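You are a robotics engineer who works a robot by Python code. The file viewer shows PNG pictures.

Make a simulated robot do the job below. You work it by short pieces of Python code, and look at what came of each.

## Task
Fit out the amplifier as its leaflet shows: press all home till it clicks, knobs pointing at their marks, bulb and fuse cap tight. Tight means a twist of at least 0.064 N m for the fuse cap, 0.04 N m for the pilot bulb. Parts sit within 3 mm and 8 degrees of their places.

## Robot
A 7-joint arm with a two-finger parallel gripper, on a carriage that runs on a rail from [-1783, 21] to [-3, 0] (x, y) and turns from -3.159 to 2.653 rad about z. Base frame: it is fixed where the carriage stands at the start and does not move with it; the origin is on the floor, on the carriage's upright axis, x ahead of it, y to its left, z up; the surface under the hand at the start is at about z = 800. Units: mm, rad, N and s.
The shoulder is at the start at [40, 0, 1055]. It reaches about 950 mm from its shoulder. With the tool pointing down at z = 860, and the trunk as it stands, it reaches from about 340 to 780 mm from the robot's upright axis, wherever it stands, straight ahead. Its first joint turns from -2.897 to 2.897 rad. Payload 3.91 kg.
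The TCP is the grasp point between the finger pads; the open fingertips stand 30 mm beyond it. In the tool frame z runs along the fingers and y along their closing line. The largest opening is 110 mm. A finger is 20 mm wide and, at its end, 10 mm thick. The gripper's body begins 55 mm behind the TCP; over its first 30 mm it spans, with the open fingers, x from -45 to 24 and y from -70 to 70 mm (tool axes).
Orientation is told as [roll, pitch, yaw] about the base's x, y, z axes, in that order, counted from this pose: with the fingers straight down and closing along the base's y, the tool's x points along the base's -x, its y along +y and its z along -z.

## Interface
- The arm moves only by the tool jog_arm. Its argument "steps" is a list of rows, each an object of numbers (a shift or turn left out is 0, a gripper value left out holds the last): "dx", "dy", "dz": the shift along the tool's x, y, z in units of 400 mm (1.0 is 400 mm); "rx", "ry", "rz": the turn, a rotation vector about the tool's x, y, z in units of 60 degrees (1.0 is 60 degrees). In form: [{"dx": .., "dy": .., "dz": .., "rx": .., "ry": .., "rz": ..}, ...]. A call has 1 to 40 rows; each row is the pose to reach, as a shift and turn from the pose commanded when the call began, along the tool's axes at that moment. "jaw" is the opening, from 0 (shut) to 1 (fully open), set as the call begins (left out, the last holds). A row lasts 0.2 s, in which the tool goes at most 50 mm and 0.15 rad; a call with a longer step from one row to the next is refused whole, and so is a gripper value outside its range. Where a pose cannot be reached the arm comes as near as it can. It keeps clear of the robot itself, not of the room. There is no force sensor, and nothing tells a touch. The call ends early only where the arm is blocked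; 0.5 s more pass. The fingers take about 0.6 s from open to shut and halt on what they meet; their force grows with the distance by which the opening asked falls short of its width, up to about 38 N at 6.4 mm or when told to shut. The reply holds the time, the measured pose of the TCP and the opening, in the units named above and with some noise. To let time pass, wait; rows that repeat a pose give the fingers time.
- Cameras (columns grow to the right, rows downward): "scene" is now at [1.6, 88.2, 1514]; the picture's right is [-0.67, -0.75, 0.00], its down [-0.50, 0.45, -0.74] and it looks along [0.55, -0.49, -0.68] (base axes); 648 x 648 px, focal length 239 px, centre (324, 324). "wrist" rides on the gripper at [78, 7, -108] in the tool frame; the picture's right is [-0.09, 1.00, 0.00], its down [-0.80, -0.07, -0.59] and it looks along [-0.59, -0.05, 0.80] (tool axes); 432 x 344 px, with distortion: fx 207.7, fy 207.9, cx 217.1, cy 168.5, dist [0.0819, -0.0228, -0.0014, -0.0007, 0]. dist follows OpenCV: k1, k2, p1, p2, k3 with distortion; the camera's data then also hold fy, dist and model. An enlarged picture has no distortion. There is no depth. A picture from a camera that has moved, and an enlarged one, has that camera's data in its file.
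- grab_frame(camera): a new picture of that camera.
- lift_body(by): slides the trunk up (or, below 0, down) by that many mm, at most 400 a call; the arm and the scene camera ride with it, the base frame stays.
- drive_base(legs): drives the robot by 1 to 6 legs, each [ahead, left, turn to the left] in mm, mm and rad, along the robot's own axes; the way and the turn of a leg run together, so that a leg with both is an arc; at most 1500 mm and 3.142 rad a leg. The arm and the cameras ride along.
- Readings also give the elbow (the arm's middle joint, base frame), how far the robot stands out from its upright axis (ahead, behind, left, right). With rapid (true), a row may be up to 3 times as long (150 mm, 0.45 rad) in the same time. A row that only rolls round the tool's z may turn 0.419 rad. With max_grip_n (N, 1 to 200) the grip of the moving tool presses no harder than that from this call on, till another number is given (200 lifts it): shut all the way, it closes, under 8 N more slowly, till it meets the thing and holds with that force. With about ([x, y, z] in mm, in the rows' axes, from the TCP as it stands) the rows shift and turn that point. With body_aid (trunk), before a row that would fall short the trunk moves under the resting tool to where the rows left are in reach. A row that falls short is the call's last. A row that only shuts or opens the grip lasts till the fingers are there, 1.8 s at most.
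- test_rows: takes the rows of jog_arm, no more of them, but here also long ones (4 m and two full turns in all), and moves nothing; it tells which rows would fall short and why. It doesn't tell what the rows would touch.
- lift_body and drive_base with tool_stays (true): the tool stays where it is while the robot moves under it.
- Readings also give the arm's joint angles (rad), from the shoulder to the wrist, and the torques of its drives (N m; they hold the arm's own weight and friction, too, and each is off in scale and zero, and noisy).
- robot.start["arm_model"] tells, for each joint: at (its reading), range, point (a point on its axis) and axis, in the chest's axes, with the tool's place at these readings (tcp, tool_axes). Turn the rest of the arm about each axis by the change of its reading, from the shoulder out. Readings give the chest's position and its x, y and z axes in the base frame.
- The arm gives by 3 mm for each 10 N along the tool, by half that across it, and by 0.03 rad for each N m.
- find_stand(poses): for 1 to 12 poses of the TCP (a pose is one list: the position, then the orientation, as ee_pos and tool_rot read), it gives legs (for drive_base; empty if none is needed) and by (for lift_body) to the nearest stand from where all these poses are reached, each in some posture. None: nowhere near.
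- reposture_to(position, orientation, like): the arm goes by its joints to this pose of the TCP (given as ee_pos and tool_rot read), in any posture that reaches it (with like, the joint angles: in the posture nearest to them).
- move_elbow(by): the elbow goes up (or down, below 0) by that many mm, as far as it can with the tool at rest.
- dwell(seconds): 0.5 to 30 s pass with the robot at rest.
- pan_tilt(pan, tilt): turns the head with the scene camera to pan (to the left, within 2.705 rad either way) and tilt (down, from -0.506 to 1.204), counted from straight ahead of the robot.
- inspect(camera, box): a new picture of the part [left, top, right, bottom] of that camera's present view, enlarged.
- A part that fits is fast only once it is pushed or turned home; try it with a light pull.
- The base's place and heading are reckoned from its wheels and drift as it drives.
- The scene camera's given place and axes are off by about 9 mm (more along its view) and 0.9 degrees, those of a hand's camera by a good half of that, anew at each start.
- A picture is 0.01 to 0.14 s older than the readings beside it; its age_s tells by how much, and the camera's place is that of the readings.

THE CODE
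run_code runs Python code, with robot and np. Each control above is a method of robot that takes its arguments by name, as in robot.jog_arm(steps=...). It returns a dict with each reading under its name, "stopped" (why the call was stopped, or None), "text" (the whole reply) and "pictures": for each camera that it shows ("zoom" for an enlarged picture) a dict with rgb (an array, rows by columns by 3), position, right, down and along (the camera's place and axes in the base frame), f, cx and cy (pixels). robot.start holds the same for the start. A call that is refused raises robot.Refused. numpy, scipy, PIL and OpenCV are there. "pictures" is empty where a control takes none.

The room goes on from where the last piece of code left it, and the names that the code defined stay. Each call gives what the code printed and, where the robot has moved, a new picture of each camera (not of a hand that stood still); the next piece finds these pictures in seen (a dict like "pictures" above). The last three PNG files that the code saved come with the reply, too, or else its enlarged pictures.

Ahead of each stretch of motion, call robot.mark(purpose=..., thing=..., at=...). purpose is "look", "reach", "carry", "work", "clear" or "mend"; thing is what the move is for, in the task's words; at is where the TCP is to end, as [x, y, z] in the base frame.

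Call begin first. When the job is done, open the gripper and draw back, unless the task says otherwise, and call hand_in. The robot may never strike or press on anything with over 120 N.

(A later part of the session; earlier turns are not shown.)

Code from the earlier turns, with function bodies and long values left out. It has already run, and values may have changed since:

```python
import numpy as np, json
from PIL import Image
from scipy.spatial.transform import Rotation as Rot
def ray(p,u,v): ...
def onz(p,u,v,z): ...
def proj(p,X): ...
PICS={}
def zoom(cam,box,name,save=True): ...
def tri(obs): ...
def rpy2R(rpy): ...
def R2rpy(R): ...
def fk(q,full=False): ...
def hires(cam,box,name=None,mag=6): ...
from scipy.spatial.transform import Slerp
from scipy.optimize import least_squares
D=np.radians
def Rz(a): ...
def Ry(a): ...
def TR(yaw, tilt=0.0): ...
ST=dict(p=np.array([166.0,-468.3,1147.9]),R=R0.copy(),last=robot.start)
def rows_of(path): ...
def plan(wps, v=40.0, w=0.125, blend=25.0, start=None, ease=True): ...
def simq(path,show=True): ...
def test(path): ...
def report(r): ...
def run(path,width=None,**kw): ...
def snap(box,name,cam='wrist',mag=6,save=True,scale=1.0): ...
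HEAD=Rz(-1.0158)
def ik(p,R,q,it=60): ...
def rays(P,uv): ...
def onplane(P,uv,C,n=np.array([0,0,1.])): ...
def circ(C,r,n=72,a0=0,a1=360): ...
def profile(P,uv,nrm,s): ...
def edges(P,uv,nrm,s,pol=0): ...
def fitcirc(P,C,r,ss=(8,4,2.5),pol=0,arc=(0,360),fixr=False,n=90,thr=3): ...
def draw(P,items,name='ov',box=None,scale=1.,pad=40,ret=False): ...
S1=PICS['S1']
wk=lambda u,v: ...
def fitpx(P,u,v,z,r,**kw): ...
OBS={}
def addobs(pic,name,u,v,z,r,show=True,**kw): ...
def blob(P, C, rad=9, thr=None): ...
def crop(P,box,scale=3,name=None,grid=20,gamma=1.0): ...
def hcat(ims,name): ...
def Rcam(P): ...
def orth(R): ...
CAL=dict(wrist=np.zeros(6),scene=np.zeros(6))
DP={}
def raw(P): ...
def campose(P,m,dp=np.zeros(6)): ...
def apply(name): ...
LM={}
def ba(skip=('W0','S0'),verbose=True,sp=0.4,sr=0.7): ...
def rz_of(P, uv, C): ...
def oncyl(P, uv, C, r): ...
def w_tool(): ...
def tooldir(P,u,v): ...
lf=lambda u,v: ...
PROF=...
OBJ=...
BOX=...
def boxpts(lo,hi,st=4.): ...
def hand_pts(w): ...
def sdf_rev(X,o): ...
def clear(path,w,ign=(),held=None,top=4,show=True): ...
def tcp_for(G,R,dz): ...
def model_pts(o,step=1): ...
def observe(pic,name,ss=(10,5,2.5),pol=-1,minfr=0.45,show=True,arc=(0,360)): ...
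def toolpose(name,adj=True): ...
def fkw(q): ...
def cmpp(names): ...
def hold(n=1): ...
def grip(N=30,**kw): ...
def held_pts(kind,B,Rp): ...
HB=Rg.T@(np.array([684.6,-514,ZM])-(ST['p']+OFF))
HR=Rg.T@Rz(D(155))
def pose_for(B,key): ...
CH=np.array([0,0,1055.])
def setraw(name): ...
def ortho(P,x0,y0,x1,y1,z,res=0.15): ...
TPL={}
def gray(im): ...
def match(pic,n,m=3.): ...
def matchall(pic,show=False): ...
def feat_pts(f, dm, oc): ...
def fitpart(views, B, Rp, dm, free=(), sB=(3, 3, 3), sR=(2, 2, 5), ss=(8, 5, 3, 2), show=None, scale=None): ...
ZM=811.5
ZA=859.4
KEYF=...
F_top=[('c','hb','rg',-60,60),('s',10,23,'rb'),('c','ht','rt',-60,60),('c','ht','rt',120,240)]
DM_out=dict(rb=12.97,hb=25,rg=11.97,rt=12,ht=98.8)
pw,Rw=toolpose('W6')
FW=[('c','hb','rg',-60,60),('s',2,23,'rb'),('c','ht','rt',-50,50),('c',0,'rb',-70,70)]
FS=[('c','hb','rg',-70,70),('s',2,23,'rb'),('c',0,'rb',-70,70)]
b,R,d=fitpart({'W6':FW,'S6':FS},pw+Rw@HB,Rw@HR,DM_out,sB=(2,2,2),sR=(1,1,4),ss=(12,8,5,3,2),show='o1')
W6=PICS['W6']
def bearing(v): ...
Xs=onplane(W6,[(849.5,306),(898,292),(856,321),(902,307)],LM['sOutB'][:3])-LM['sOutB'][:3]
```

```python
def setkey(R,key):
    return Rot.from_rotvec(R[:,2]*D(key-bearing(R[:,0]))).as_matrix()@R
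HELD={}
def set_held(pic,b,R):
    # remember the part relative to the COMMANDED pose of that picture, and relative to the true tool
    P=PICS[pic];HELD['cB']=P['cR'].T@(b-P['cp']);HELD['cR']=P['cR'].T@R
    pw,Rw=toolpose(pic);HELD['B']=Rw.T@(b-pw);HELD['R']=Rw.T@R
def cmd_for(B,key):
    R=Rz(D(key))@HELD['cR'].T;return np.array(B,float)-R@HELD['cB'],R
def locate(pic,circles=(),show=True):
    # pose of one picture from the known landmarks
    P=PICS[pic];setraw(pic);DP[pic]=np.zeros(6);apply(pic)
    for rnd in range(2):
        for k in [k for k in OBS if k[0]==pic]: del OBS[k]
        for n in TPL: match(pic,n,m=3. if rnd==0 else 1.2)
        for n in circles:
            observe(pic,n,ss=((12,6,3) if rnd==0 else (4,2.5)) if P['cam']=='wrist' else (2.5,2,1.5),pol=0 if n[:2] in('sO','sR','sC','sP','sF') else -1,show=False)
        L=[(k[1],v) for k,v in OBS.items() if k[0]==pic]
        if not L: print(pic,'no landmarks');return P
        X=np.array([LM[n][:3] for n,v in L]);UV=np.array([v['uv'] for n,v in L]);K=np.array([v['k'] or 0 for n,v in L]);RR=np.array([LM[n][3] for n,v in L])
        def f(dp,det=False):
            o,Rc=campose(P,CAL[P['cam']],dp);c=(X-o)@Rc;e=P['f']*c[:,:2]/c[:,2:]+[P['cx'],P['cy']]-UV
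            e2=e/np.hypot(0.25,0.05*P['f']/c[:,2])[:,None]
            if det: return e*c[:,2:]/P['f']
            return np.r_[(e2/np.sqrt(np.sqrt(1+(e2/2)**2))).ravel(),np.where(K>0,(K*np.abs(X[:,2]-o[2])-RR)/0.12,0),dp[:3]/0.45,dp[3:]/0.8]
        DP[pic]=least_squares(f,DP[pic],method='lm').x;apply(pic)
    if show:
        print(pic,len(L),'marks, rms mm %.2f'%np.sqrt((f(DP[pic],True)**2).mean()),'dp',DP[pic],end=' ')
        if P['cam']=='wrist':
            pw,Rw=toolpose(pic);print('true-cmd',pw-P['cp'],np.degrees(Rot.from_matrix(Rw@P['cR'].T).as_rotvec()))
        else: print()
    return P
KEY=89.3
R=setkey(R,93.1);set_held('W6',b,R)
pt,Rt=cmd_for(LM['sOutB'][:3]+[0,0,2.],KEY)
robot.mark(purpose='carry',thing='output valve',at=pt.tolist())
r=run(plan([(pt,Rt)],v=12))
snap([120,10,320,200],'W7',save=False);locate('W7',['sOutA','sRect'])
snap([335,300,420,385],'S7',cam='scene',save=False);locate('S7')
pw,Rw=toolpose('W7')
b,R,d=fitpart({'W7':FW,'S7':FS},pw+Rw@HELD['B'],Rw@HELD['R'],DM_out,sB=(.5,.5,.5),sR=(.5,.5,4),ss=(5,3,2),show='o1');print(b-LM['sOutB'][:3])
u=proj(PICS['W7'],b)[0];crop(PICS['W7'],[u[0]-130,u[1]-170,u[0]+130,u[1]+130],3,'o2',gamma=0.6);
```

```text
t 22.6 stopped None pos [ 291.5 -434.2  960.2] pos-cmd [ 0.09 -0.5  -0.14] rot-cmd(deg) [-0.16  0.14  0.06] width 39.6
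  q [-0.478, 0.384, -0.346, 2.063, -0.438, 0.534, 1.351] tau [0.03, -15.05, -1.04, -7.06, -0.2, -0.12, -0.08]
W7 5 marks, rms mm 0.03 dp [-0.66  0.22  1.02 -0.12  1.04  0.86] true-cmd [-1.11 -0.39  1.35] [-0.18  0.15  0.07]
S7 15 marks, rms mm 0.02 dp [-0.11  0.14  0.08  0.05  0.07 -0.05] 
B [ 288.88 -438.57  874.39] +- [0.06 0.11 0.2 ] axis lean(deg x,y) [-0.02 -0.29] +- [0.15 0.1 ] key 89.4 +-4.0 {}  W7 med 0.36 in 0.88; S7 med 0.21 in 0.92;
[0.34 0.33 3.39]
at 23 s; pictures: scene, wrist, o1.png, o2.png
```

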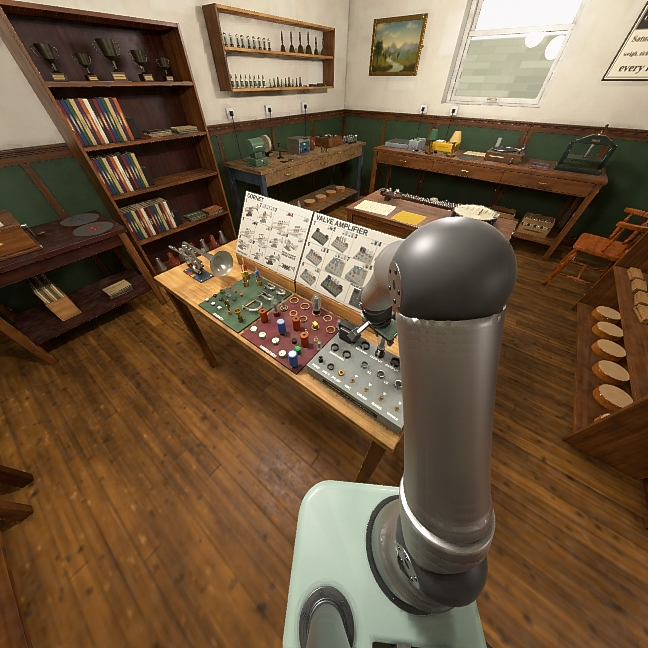

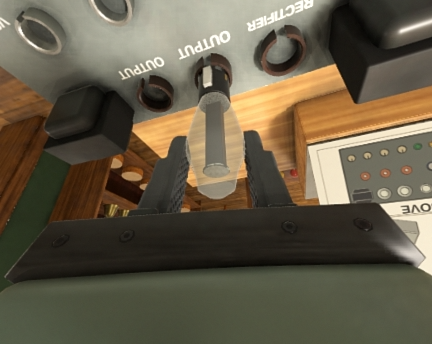

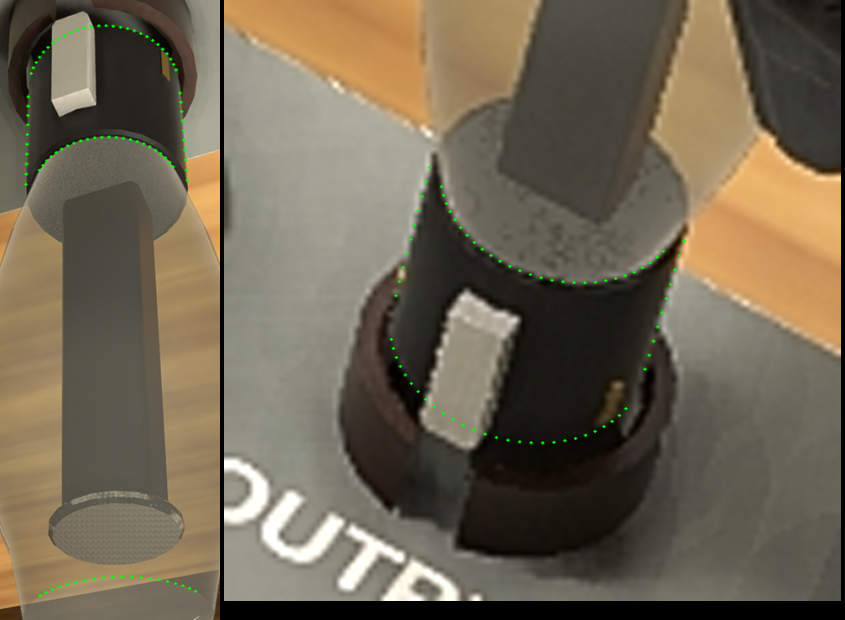

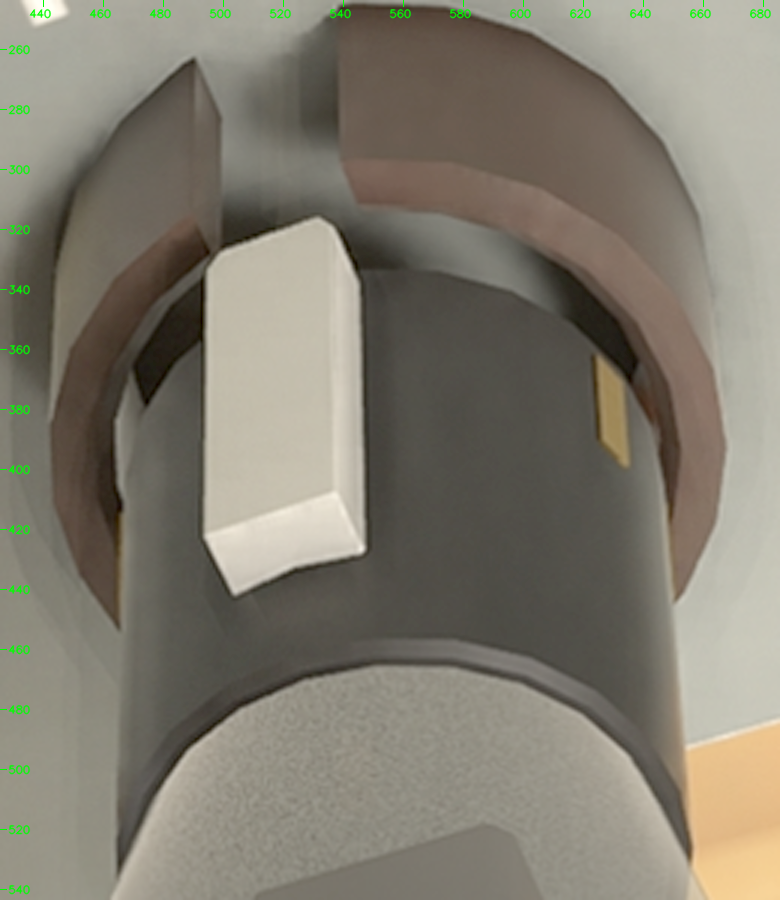

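```python
def over(R,F): return R@np.diag([0.15,0.15,0.3])@R.T@np.array([0,0,-F])
def jac(q):
    p,R,P,A=fk(np.array(q),True);return np.vstack([HEAD@np.cross(A,p-P).T/1000,HEAD@A.T])
def force(r,r0):
    dt=np.array(r['joint torques'])-np.array(r0['joint torques']);J=jac(r['joint angles'])[:3]
    w=1/np.array([.25,.3,.25,.25,.1,.1,.05]);F=np.linalg.lstsq((J.T*w[:,None]),-dt*w,rcond=None)[0]
    print('  force on tool about',F.round(1),'dtau',dt.round(2));return F
set_held('W7',b,R);r0=ST['last']
S=LM['sOutB'][:3].copy();S[2]=ZA
p1,Rt=cmd_for(S+[0,0,6],KEY);p2,_=cmd_for(S,KEY)
robot.mark(purpose='work',thing='output valve',at=p2.tolist())
r=run(plan([(p1,Rt,5),(p2+over(Rt,12),Rt,4)]));force(r,r0)
def check(n,FW,FS,dm,circles=(),sbox=[335,300,420,385],wbox=[120,10,320,200],ss=(8,5,3,2),sB=(1,1,2),sR=(1.5,1.5,4),show='o1'):
    snap(wbox,'W'+n,save=False);locate('W'+n,circles);V={'W'+n:FW}
    if FS is not None:
        snap(sbox,'S'+n,cam='scene',save=False);locate('S'+n);V['S'+n]=FS
    pw,Rw=toolpose('W'+n);print('expected',pw+Rw@HELD['B'])
    return fitpart(V,pw+Rw@HELD['B'],Rw@HELD['R'],dm,sB=sB,sR=sR,ss=ss,show=show)
FW2=[('c','hb','rg',-60,60),('s',14,23,'rb'),('c','ht','rt',-50,50)];FS2=[('c','hb','rg',-70,70),('s',14,23,'rb')]
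b,R,d=check('8',FW2,FS2,DM_out,['sOutA','sRect']);print(b-S)
def closeup(pic,X,name='o2',hw=130,up=170,dn=130,sc=2.5,gamma=0.6):
    u=proj(PICS[pic],X)[0];return crop(PICS[pic],[u[0]-hw,u[1]-up,u[0]+hw,u[1]+dn],sc,name,gamma=gamma,grid=20 if sc>=2 else 50)
closeup('W8',S+[0,0,12]);
```

```text
t 24.3 stopped None pos [ 290.5 -436.3  946.9] pos-cmd [-0.43 -2.06  4.89] rot-cmd(deg) [0.12 0.28 0.07] width 39.6
  q [-0.485, 0.417, -0.354, 2.07, -0.445, 0.501, 1.368] tau [0.08, -10.59, 0.41, -4.26, 0.4, -0.74, 0.0]
  force on tool about [-2.3  1.9 12.3] dtau [ 0.05  4.46  1.45  2.8   0.6  -0.62  0.08]
W8 6 marks, rms mm 0.02 dp [-0.03  0.75  1.4  -0.05 -0.11 -0.63] true-cmd [-0.69 -0.35  6.05] [0.1  0.29 0.12]
S8 13 marks, rms mm 0.02 dp [ 0.12 -0.11 -0.09  0.06 -0.06  0.09] 
expected [ 288.56 -439.09  860.76]
B [ 288.54 -439.15  860.41] +- [0.07 0.13 0.29] axis lean(deg x,y) [ 0.05 -0.56] +- [0.23 0.13] key 89.3 +-4.0 {}  W8 med 0.17 in 0.95; S8 med 0.20 in 0.81;
[ 0.01 -0.25  1.01]
at 24 s; pictures: scene, wrist, o1.png, o2.png
```

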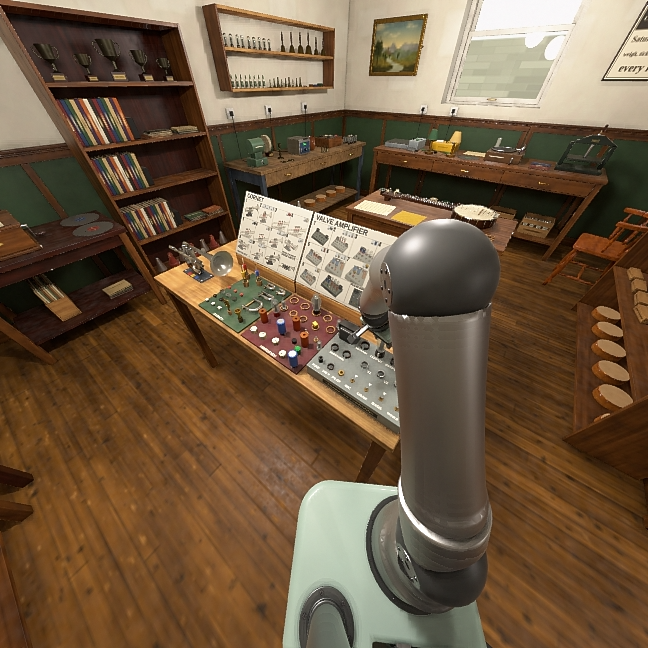

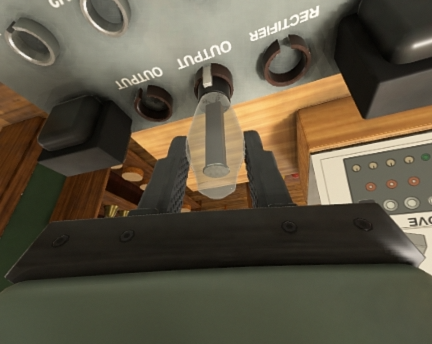

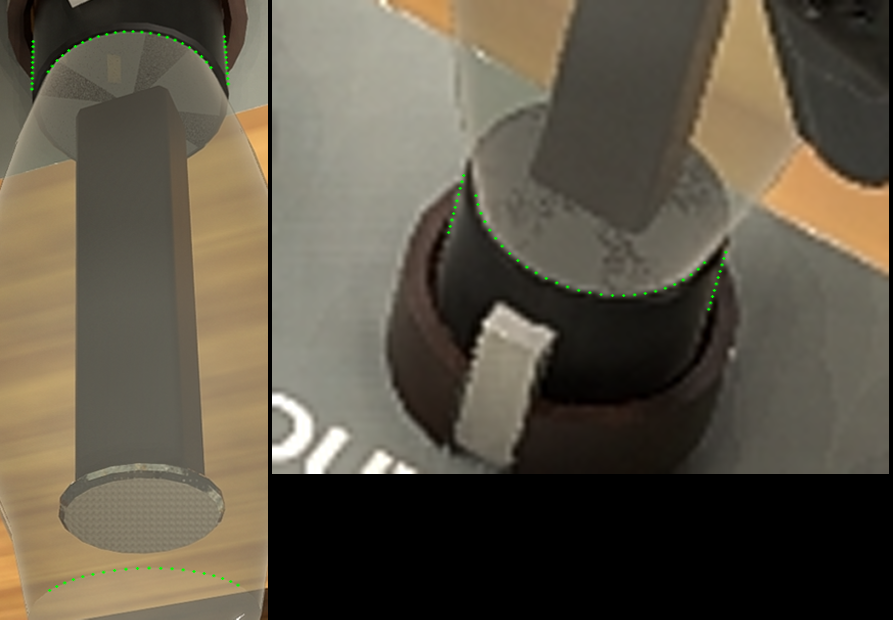

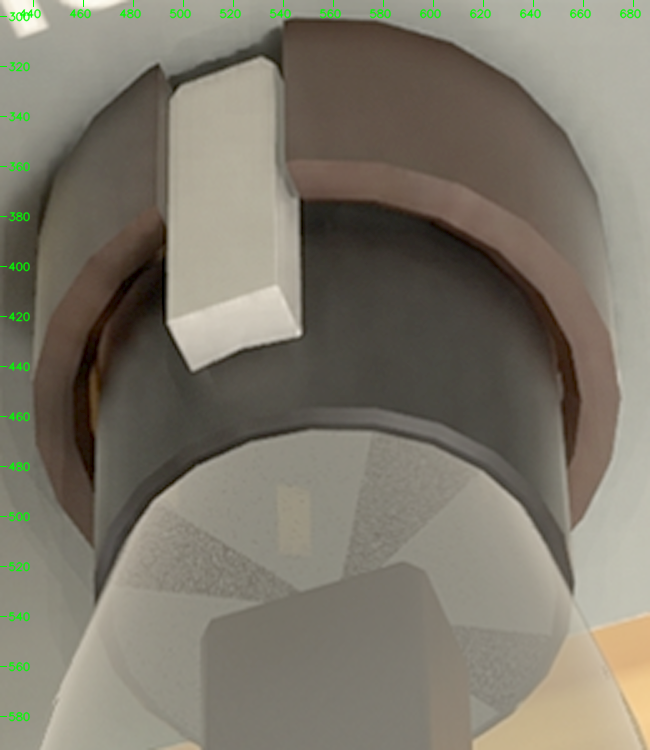

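```python
r=run(plan([(p2+over(Rt,24),Rt,3)]));force(r,r0)
b2,R2,d=check('9',FW2,FS2,DM_out,['sOutA','sRect'],show=None);print(b2-S)
hcat([closeup('W8',S+[0,0,12],None),closeup('W9',S+[0,0,12],None)],'o2')
```

```text
t 25.1 stopped None pos [ 290.5 -436.2  946.8] pos-cmd [-0.24 -1.33  8.1 ] rot-cmd(deg) [0.01 0.31 0.07] width 39.6
  q [-0.485, 0.419, -0.354, 2.068, -0.447, 0.499, 1.37] tau [-0.88, -8.71, 0.38, -3.25, 0.5, -0.84, 0.04]
  force on tool about [-3.   2.  16.4] dtau [-0.91  6.34  1.42  3.81  0.7  -0.72  0.12]
W9 6 marks, rms mm 0.02 dp [-0.29  1.15  0.97  0.28  0.31 -0.44] true-cmd [-0.45  0.4   8.82] [0.02 0.32 0.14]
S9 13 marks, rms mm 0.02 dp [ 0.02 -0.03 -0.    0.01  0.    0.05] 
expected [ 288.56 -439.09  860.23]
B [ 288.56 -439.11  860.08] +- [0.07 0.13 0.29] axis lean(deg x,y) [ 0.14 -0.33] +- [0.23 0.13] key 89.4 +-4.0 {}  W9 med 0.14 in 0.94; S9 med 0.14 in 0.79;
[ 0.03 -0.21  0.68]
at 25 s; pictures: scene, wrist, o2.png
```

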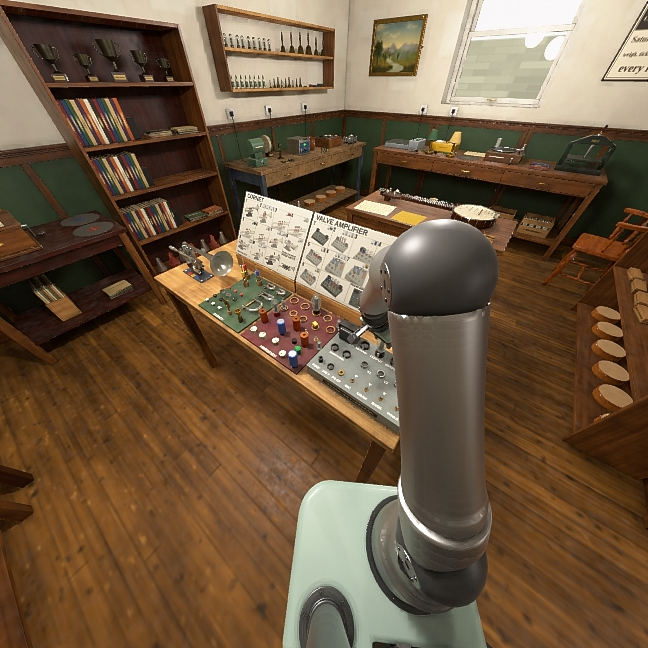

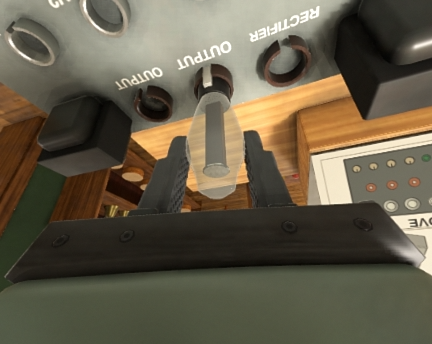

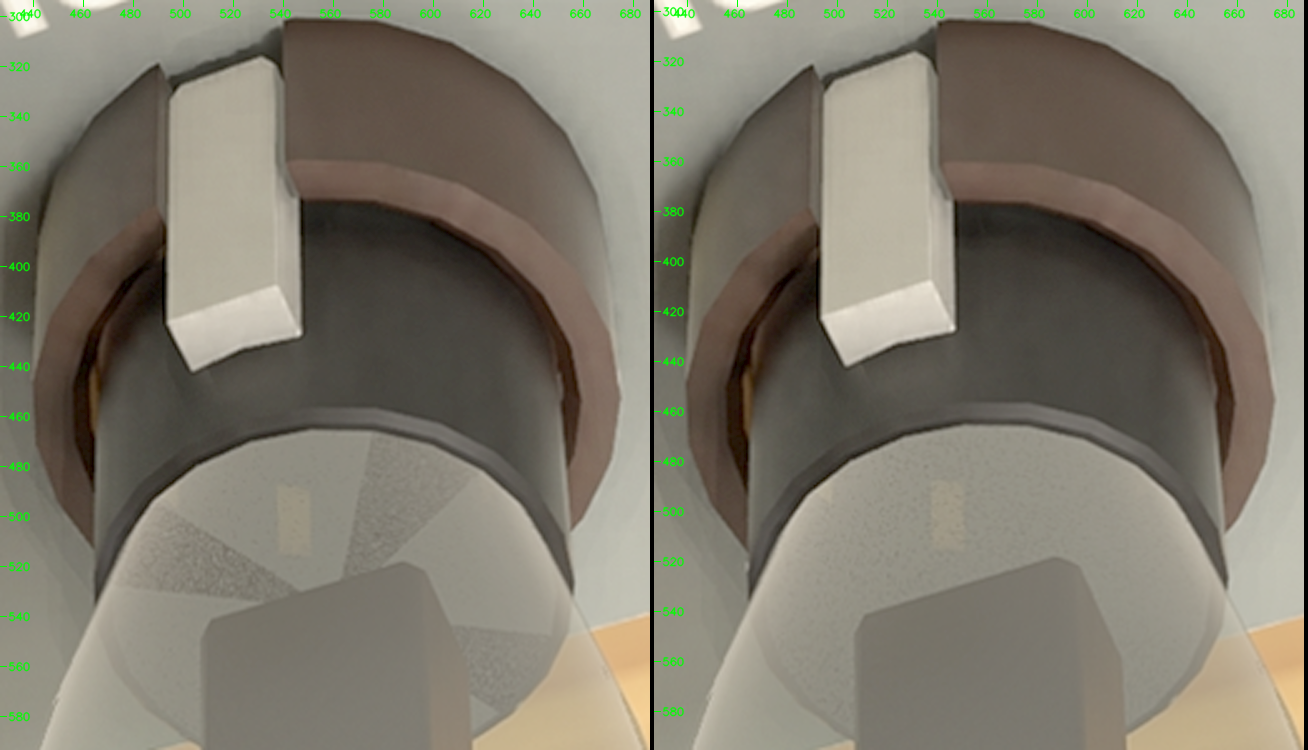

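```python
r=run(plan([(p2+over(Rt,36),Rt,3)]));force(r,r0)
b3,R3,d=check('10',FW2,FS2,DM_out,['sOutA','sRect'],show=None);print(b3-S)
hcat([closeup('W9',S+[0,0,12],None),closeup('W10',S+[0,0,12],None)],'o2')
```

```text
t 26.1 stopped None pos [ 290.4 -436.2  946.7] pos-cmd [-0.16 -0.7  11.31] rot-cmd(deg) [-0.02  0.21  0.11] width 39.6
  q [-0.485, 0.419, -0.354, 2.068, -0.445, 0.497, 1.368] tau [-0.28, -3.3, 0.36, -0.55, 0.71, -1.03, 0.08]
  force on tool about [-3.3  5.5 29.2] dtau [-0.31 11.75  1.4   6.51  0.91 -0.91  0.16]
W10 6 marks, rms mm 0.02 dp [-0.51  1.15  0.97  0.27  0.42 -0.57] true-cmd [-0.41  1.05 12.03] [-0.    0.23  0.18]
S10 13 marks, rms mm 0.01 dp [-0.02 -0.   -0.02  0.03  0.    0.07] 
expected [ 288.57 -439.11  860.13]
B [ 288.56 -439.12  859.95] +- [0.07 0.13 0.29] axis lean(deg x,y) [ 0.03 -0.36] +- [0.23 0.12] key 89.4 +-4.0 {}  W10 med 0.12 in 0.97; S10 med 0.16 in 0.77;
[ 0.03 -0.21  0.55]
at 26 s; pictures: scene, wrist, o2.png
```

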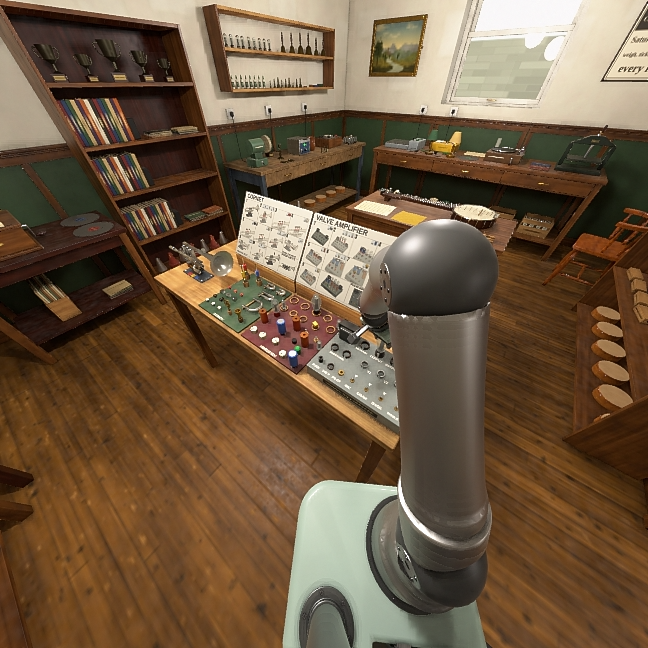

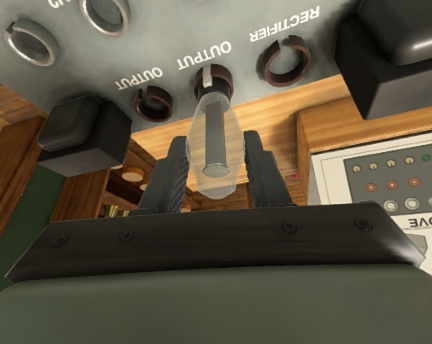

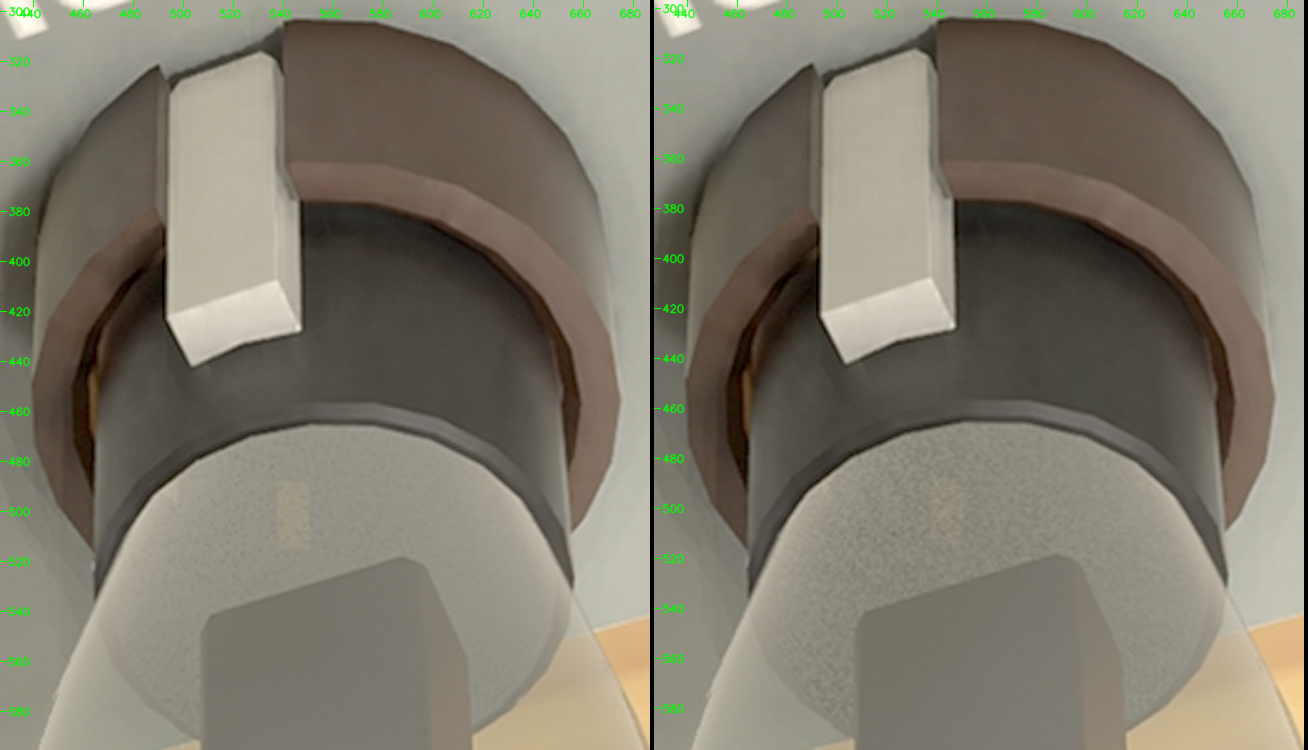

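```python
pn=p2+[0,0,0.55]
r=run(plan([(pn+over(Rt,-6),Rt,6)]));force(r,r0)
b4,R4,d=check('11',FW2,FS2,DM_out,['sOutA','sRect'],show=None);print(b4-S)
```

```text
t 27.3 stopped None pos [ 290.5 -436.2  946.7] pos-cmd [-0.71 -2.92 -0.83] rot-cmd(deg) [0.01 0.31 0.07] width 39.6
  q [-0.49, 0.414, -0.358, 2.072, -0.449, 0.499, 1.374] tau [-1.05, -17.54, -0.5, -7.43, -0.12, -0.51, -0.02]
  force on tool about [-1.4 -2.1 -4.3] dtau [-1.08 -2.49  0.54 -0.37  0.08 -0.39  0.06]
W11 6 marks, rms mm 0.01 dp [-0.17  0.8   0.42  0.29  0.44  0.08] true-cmd [-0.95 -1.13 -0.06] [-0.03  0.31  0.15]
S11 13 marks, rms mm 0.01 dp [-0.04  0.08  0.02  0.07  0.04 -0.02] 
expected [ 288.56 -439.11  860.19]
B [ 288.56 -439.09  859.96] +- [0.07 0.12 0.29] axis lean(deg x,y) [ 0.1 -0.4] +- [0.23 0.12] key 89.4 +-4.0 {}  W11 med 0.16 in 0.97; S11 med 0.12 in 0.85;
[ 0.02 -0.19  0.56]
at 27 s; pictures: scene, wrist, 315_zoom.png, 316_zoom.png, 317_zoom.png
```

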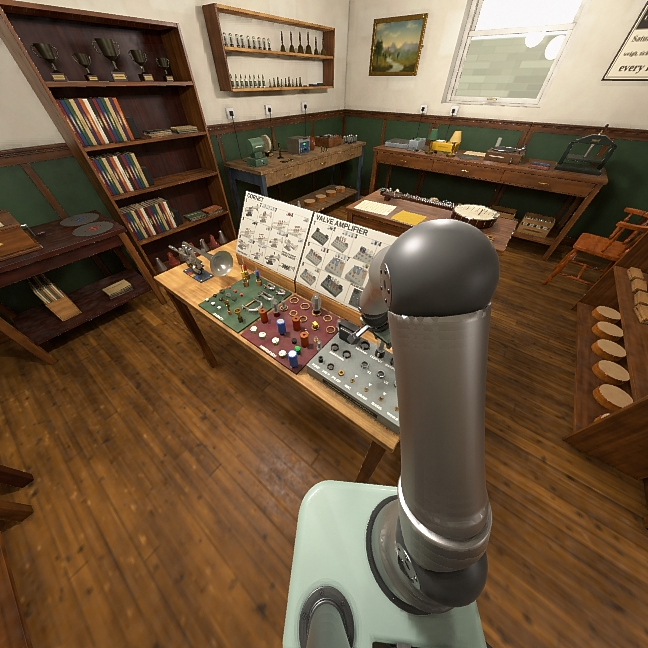

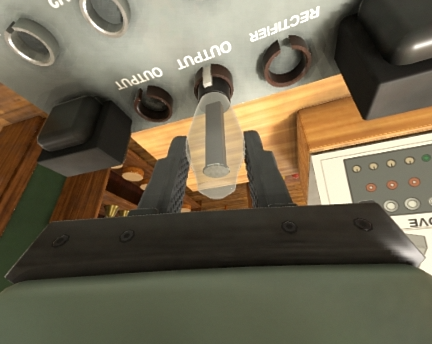

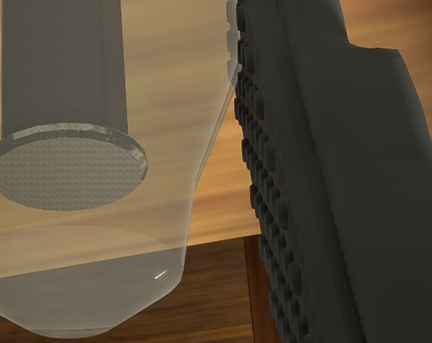

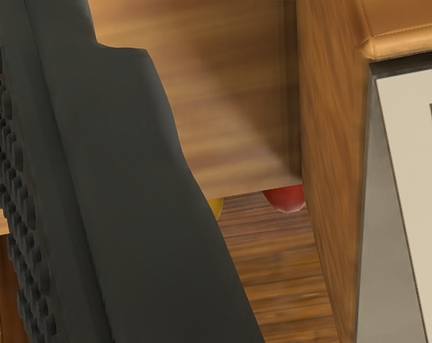

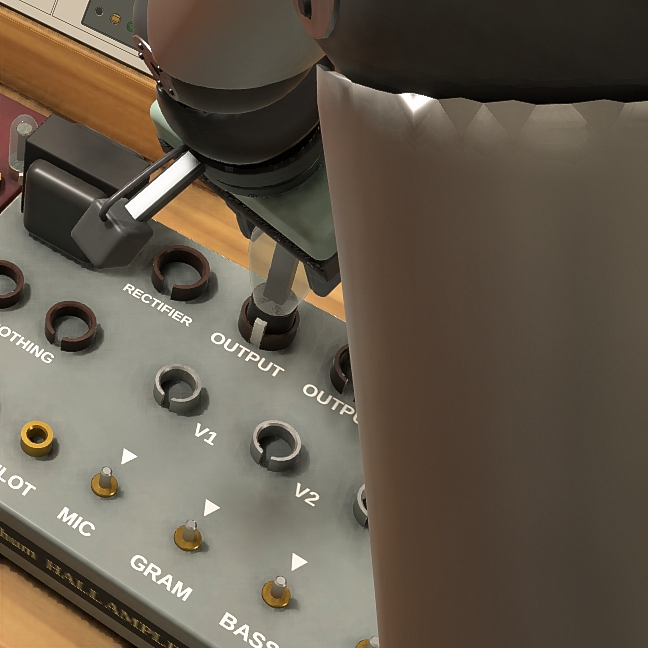

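```python
Image.fromarray(np.zeros((8,8,3),np.uint8)).save('x.png')
BOX['mat']=[(470,-556,800),(787,-233,ZM)];BOX['amp']=[(124,-468,800),(460,-251,ZA)]
OBJ['out1']=('out',288.5,-438.9,860.);OBJ['out2']=('out',620.4,-512.2,ZM)
PROF['out']=[(0,13),(25,13),(25.1,12),(68,20.5),(72,20.5),(89,13.4),(99,12),(103,6)]
for n in ['can2','can3','cap1','knob1','knob2','knob3']: OBJ[n]=(OBJ[n][0],LM[n][0],LM[n][1],ZM)
for n in OBJ:
    if OBJ[n][3]==811.: OBJ[n]=OBJ[n][:3]+(ZM,)
OFF=np.array([-0.5,-0.4,0.9])
def sight(q,X):
    _,Rr,PP,_=fk(np.array(q),True);PP=PP@HEAD.T+CH;o=S1['position'];d=np.array(X)-o;d/=np.linalg.norm(d)
    def sd(A,B,r_):
        Y=A+(B-A)*np.linspace(0,1,30)[:,None]-o;return round(float(np.linalg.norm(Y-np.outer(Y@d,d),axis=1).min()-r_))
    return dict(upper=sd(PP[1],PP[3],58),fore=sd(PP[3],PP[5],48),wrist=sd(PP[5],PP[6]+HEAD@Rr[:,2]*50,50))
print(sight(ST['last']['joint angles'],LM['sOutB'][:3]),sight(ST['last']['joint angles'],LM['sOutA'][:3]))
def grasp_pose(name,yaw,tilt,gz,dz):
    o=OBJ[name];R=TR(yaw,tilt);return tcp_for([o[1],o[2],o[3]+gz],R,dz)-OFF,R
def expect_held(name,pg,Rg,key):
    o=OBJ[name];HELD['cB']=Rg.T@(np.array(o[1:4])-pg);HELD['cR']=Rg.T@Rz(D(key));HELD['B']=Rg.T@(np.array(o[1:4])-pg-OFF);HELD['R']=HELD['cR'].copy()
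def up(p,h): return np.array(p,float)+[0,0,h]
def atz(p,z): return np.array([p[0],p[1],z],float)
def sl(Ra,Rb,t,dyaw=None):
    return Slerp([0,1],Rot.from_matrix([Ra,Rb]))(t).as_matrix()
pg,Rg=grasp_pose('out2',-82,15,71,17)
p0,R0c=ST['p'].copy(),ST['R'].copy()
pathA=hold(1)+plan([(up(p0,62),R0c,22),(atz(p0+[60,0,0],1015),R0c),(atz(pg+[-25,10,0],985),Rg),(up(pg,50),Rg),(pg,Rg,20)])
test(pathA);clear(pathA,56,top=5)
expect_held('out2',pg,Rg,338)
pt,Rt=cmd_for(LM['sOutA'][:3]+[0,0,5],KEY)
pathB=plan([(up(pg,30),Rg,20),(pg+[-25,25,150],Rz(D(15))@Rg),(np.array([390,-400,1060]),Rz(D(65))@Rg),(atz(pt+[0,10,0],1050),Rt),(up(pt,45),Rt),(pt,Rt,22)],start=(pg,Rg))
q=simq(pathA+pathB);print(sight(q,LM['sOutA'][:3]));clear(pathB,41,ign=['out2',('held','mat'),('held','table'),('held','amp')],held=held_pts('out',HELD['cB'],HELD['cR']),top=5)
clear([(up(pt,-17),Rt)],54,ign=['out2'])
```

```text
{'upper': -2, 'fore': 39, 'wrist': 26} {'upper': -18, 'fore': 38, 'wrist': 58}
rows 18 q end [-0.4   1.21 -0.02  0.63 -0.18  1.13  0.88] max err 0.0001 margin [2.35 0.85 2.21 0.49 2.42 0.81 1.63]
every row is in reach
clear [((6.5, 0), ('fingers', 'out1')), ((7.0, 17), ('fingers', 'out2')), ((34.2, 17), ('fingers', 'leaflet')), ((35.9, 17), ('fingers', 'stand')), ((37.1, 17), ('body', 'out2'))]
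rows 42 q end [ 0.59  0.43  0.47  1.97  0.1   0.81 -1.75] max err 0.0001 margin [2.26 0.85 2.07 0.49 2.42 0.81 1.25]
{'upper': 95, 'fore': 148, 'wrist': 68}
clear [((2.2, 16.5), ('held', 'out1')), ((17.3, 23), ('fingers', 'out1')), ((17.8, 23), ('held', 'trA')), ((21.3, 23), ('fingers', 'trA')), ((27.6, 23), ('held', 'trAb'))]
clear [((12.5, 0), ('fingers', 'trA')), ((18.0, 0), ('fingers', 'out1')), ((19.8, 0), ('fingers', 'trAb')), ((54.6, 0), ('fingers', 'amp'))]
at 27 s; pictures: scene, wrist, x.png
```

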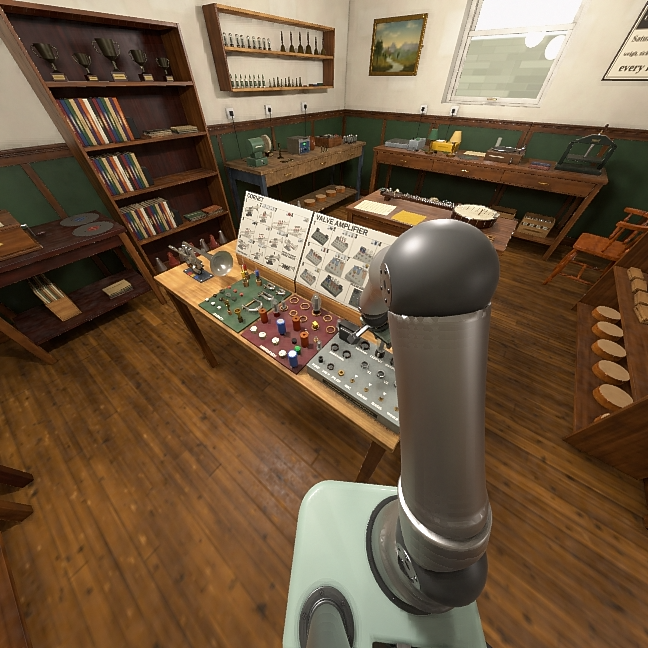

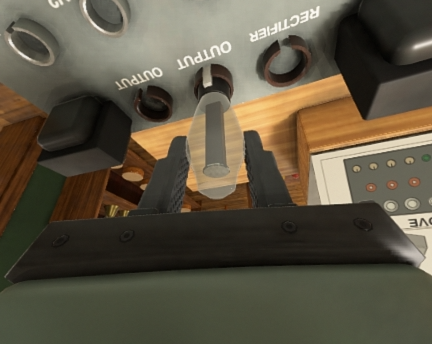

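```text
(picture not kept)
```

```python
robot.mark(purpose='reach',thing='second output valve',at=pg.tolist())
r=run(pathA,width=56)
snap([100,10,340,215],'W12',save=False);locate('W12',['ringO2','ringO1','ringB'])
FT=[('c','hb','rg',-60,60),('s',10,23,'rb'),('c','ht','rt',-60,60)]
b,R,d=fitpart({'W12':FT},OBJ['out2'][1:4],Rz(D(338)),DM_out,sB=(1,1,0.05),sR=(.1,.1,4))
pw,Rw=toolpose('W12');print('belly in tool',Rw.T@(b+[0,0,71]-pw))
closeup('W12',b+[0,0,30],'o1',hw=300,up=300,dn=450,sc=1.4);
```

```text
t 31.6 stopped None pos [ 619.  -506.9  899.4] pos-cmd [-1.29  0.54  1.38] rot-cmd(deg) [-0.19  0.03 -0.01] width 56.4
  q [-0.407, 1.21, -0.037, 0.625, -0.173, 1.131, 0.871] tau [0.11, -28.56, -0.38, -8.5, -0.17, -0.29, -0.06]
W12 3 marks, rms mm 0.03 dp [ 0.1  -0.39  0.08 -0.14  0.11  0.27] true-cmd [-0.86 -1.29  1.29] [-0.13  0.04  0.06]
B [ 620.41 -512.07  811.5 ] +- [0.07 0.09 0.05] axis lean(deg x,y) [0.01 0.01] +- [0.06 0.06] key 338.0 +-4.0 {}  W12 med 0.20 in 0.94;
belly in tool [ 1.06  0.52 17.12]
at 32 s; pictures: scene, wrist, o1.png
```

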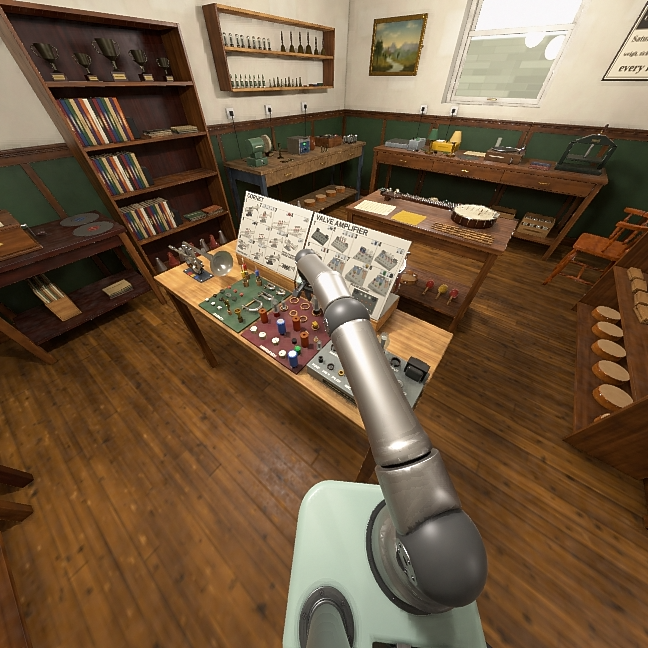

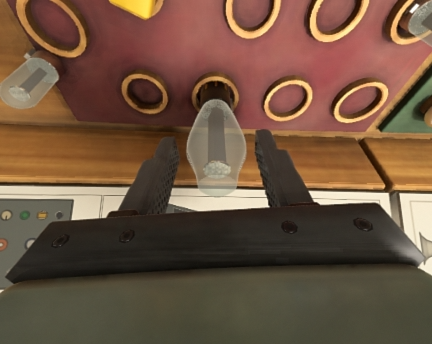

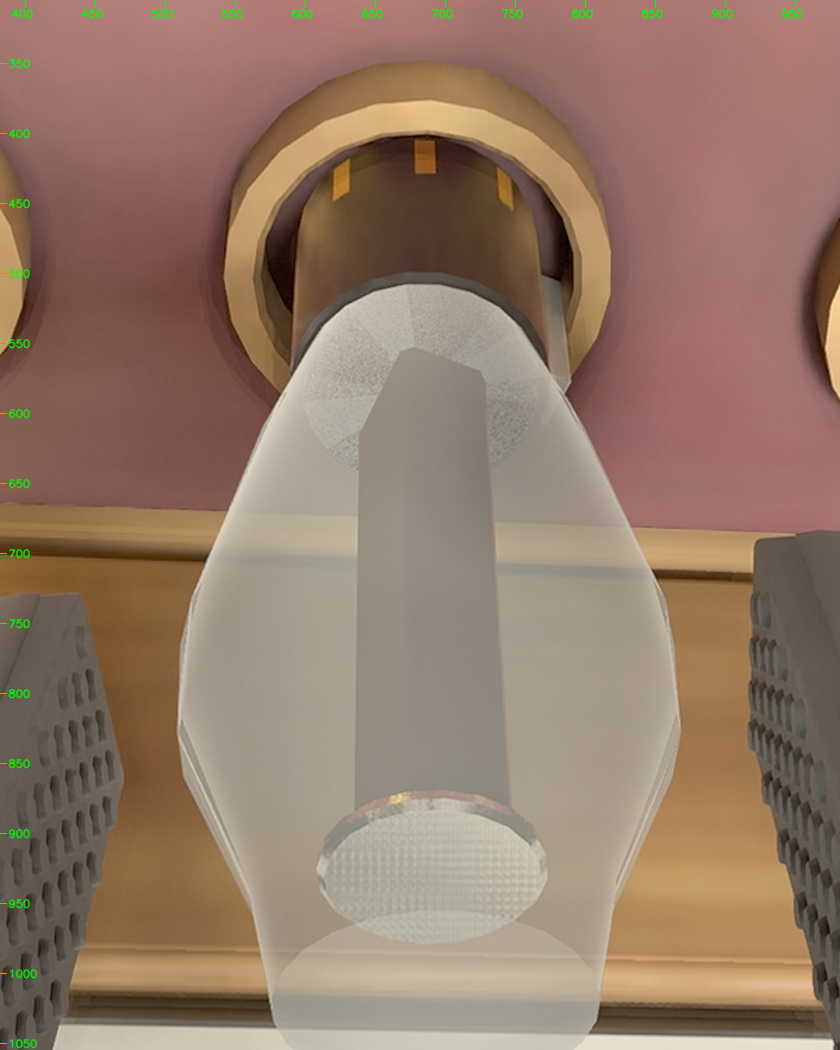

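```python
print('out1 pin rel key',oncyl(W6,[(971,450)],[287.55-.03,-436.95+.08],13.1)[0,0]-93.1)
pins=oncyl(PICS['W12'],[(626,443),(686,428),(744,452)],b,13.1);print(pins)
print('key corner',oncyl(PICS['W12'],[(791,578)],b,16.4))
r=grip(30)
snap([100,10,340,215],'W13',save=False);locate('W13',['ringO2','ringO1','ringB'])
b,R,d=fitpart({'W13':FT},b,Rz(D(338)),DM_out,sB=(1,1,0.2),sR=(1,1,4))
hcat([closeup(k,b+[0,0,10],None,hw=150,up=130,dn=150,sc=2.4) for k in ['W12','W13']],'o1')
```

```text
out1 pin rel key -68.40612490330648
[[128.53 818.44]
 [ 89.15 818.81]
 [ 48.86 818.94]]
key corner [[ 35.18 847.48]]
t 32.6 stopped None pos [ 620.8 -509.1  899.8] pos-cmd [ 0.51 -1.66  1.78] rot-cmd(deg) [-0.19  0.03 -0.01] width 40.5
  q [-0.407, 1.208, -0.037, 0.627, -0.171, 1.129, 0.871] tau [-0.7, -27.79, -0.36, -8.93, -0.28, -0.26, 0.01]
W13 3 marks, rms mm 0.03 dp [-0.87 -0.26  0.53 -0.22  0.82  0.3 ] true-cmd [-1.58 -1.89  1.69] [-0.13 -0.    0.05]
B [ 619.69 -512.65  811.49] +- [0.07 0.12 0.2 ] axis lean(deg x,y) [-0.41 -0.1 ] +- [0.12 0.07] key 338.0 +-4.0 {}  W13 med 0.18 in 0.93;
at 33 s; pictures: scene, wrist, o1.png
```

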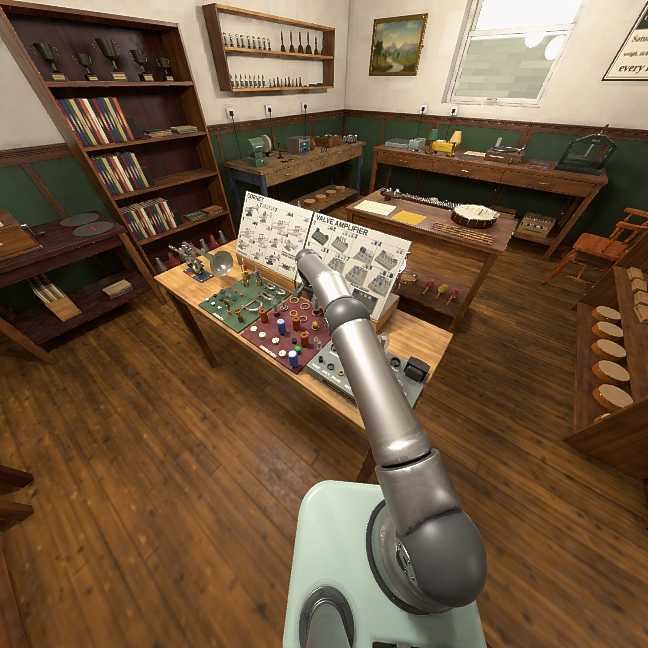

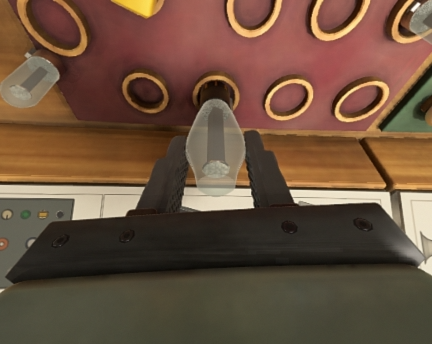

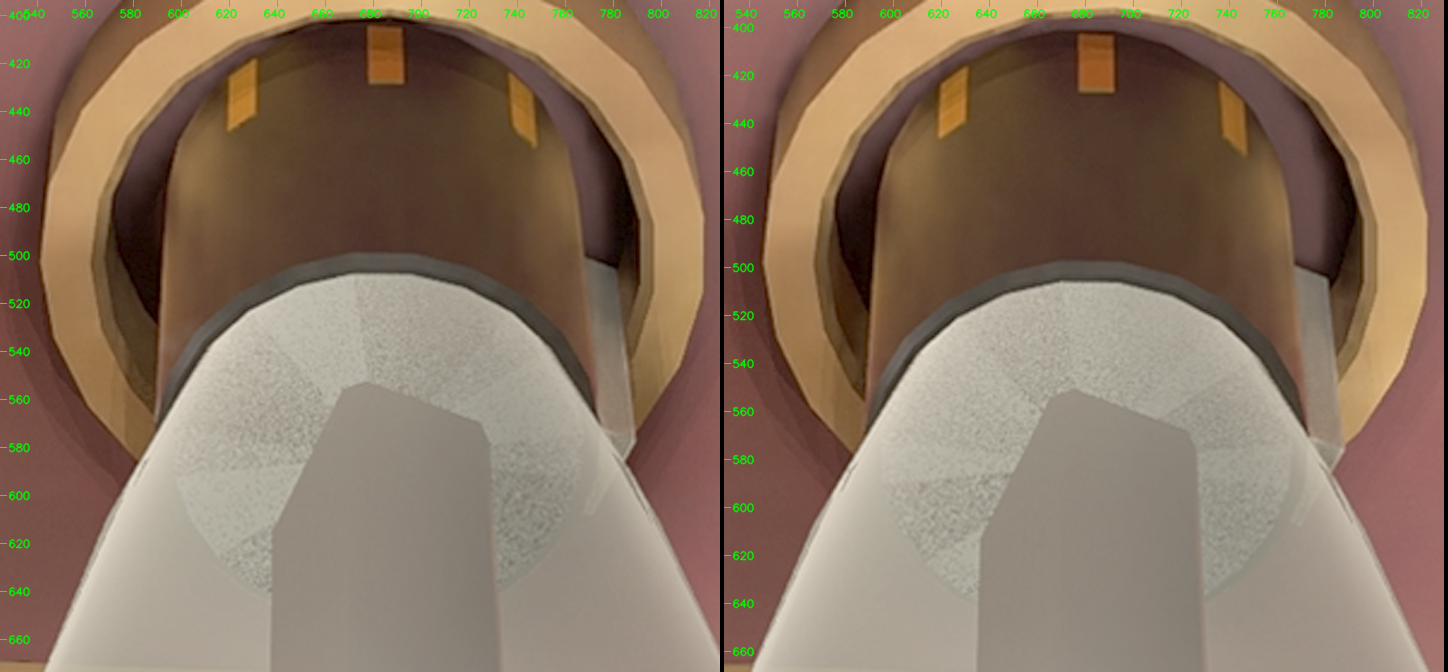

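```python
R=setkey(R,339);set_held('W13',b,R);del OBJ['out2']
def retune(): HELD['cB']=HELD['B']+ST['R'].T@OFF*0;HELD['cR']=HELD['R'].copy()
def nominal(B,key):
    # command for a far target: true pose in hand plus the usual tracking offset
    R=Rz(D(key))@HELD['R'].T;return np.array(B,float)-R@HELD['B']-OFF,R
def via(B,key): return nominal(B,key)
OFF=np.array([-0.8,-0.6,1.0])
pg,Rg=ST['p'].copy(),ST['R'].copy()
S=LM['sOutA'][:3].copy();pt,Rt=nominal(S+[0,0,5],KEY)
path=plan([(up(pg,30),Rg,20),via([595,-480,950],350),via([390,-385,945],40),via([240,-385,935],KEY-5),via([230.6,-432,915],KEY),(up(pt,15),Rt,22),(pt,Rt,15)],w=0.14)
test(path);c=clear(path,41,ign=[('held','mat'),('held','table'),('held','amp')],held=held_pts('out',HELD['B'],HELD['R']),top=5)
assert c[0][0][0]>7
robot.mark(purpose='carry',thing='second output valve',at=pt.tolist())
r=run(path)
b,R,d=check('14',FW,FS,DM_out,['sRect','sV1','sV2'],sbox=[345,320,430,405],sB=(.5,.5,.5),sR=(.7,.7,4));print(b-S)
closeup('S14',S,'o2',hw=60,up=70,dn=50,sc=6);
```

```text
rows 22 q end [ 0.58  0.42  0.46  1.98  0.11  0.8  -1.75] max err 0.0001 margin [2.27 0.85 2.07 0.5  2.65 0.84 1.25]
every row is in reach
clear [((15.7, 21), ('fingers', 'out1')), ((17.9, 21), ('held', 'out1')), ((18.5, 21), ('held', 'trA')), ((23.5, 21), ('fingers', 'trA')), ((25.5, 9), ('held', 'trB'))]
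t 37.3 stopped None pos [ 227.7 -439.1  963.4] pos-cmd [-0.55  0.05  0.17] rot-cmd(deg) [-0.19 -0.24 -0.24] width 40.5
  q [0.597, 0.424, 0.476, 1.983, 0.106, 0.791, -1.742] tau [0.21, -14.85, 1.55, -7.17, 0.12, -0.14, 0.04]
W14 5 marks, rms mm 0.03 dp [ 0.8   0.38  0.54  0.11 -0.41  0.44] true-cmd [0.08 0.48 0.97] [-0.25 -0.25 -0.16]
S14 16 marks, rms mm 0.02 dp [-0.   -0.13 -0.05 -0.02  0.01  0.04] 
expected [ 231.86 -437.52  875.98]
B [ 231.51 -437.57  876.54] +- [0.07 0.06 0.12] axis lean(deg x,y) [-0.44  0.09] +- [0.08 0.09] key 89.2 +-4.0 {}  W14 med 0.30 in 0.83; S14 med 0.28 in 0.89;
[0.92 0.63 5.54]
at 37 s; pictures: scene, wrist, o1.png, o2.png
```

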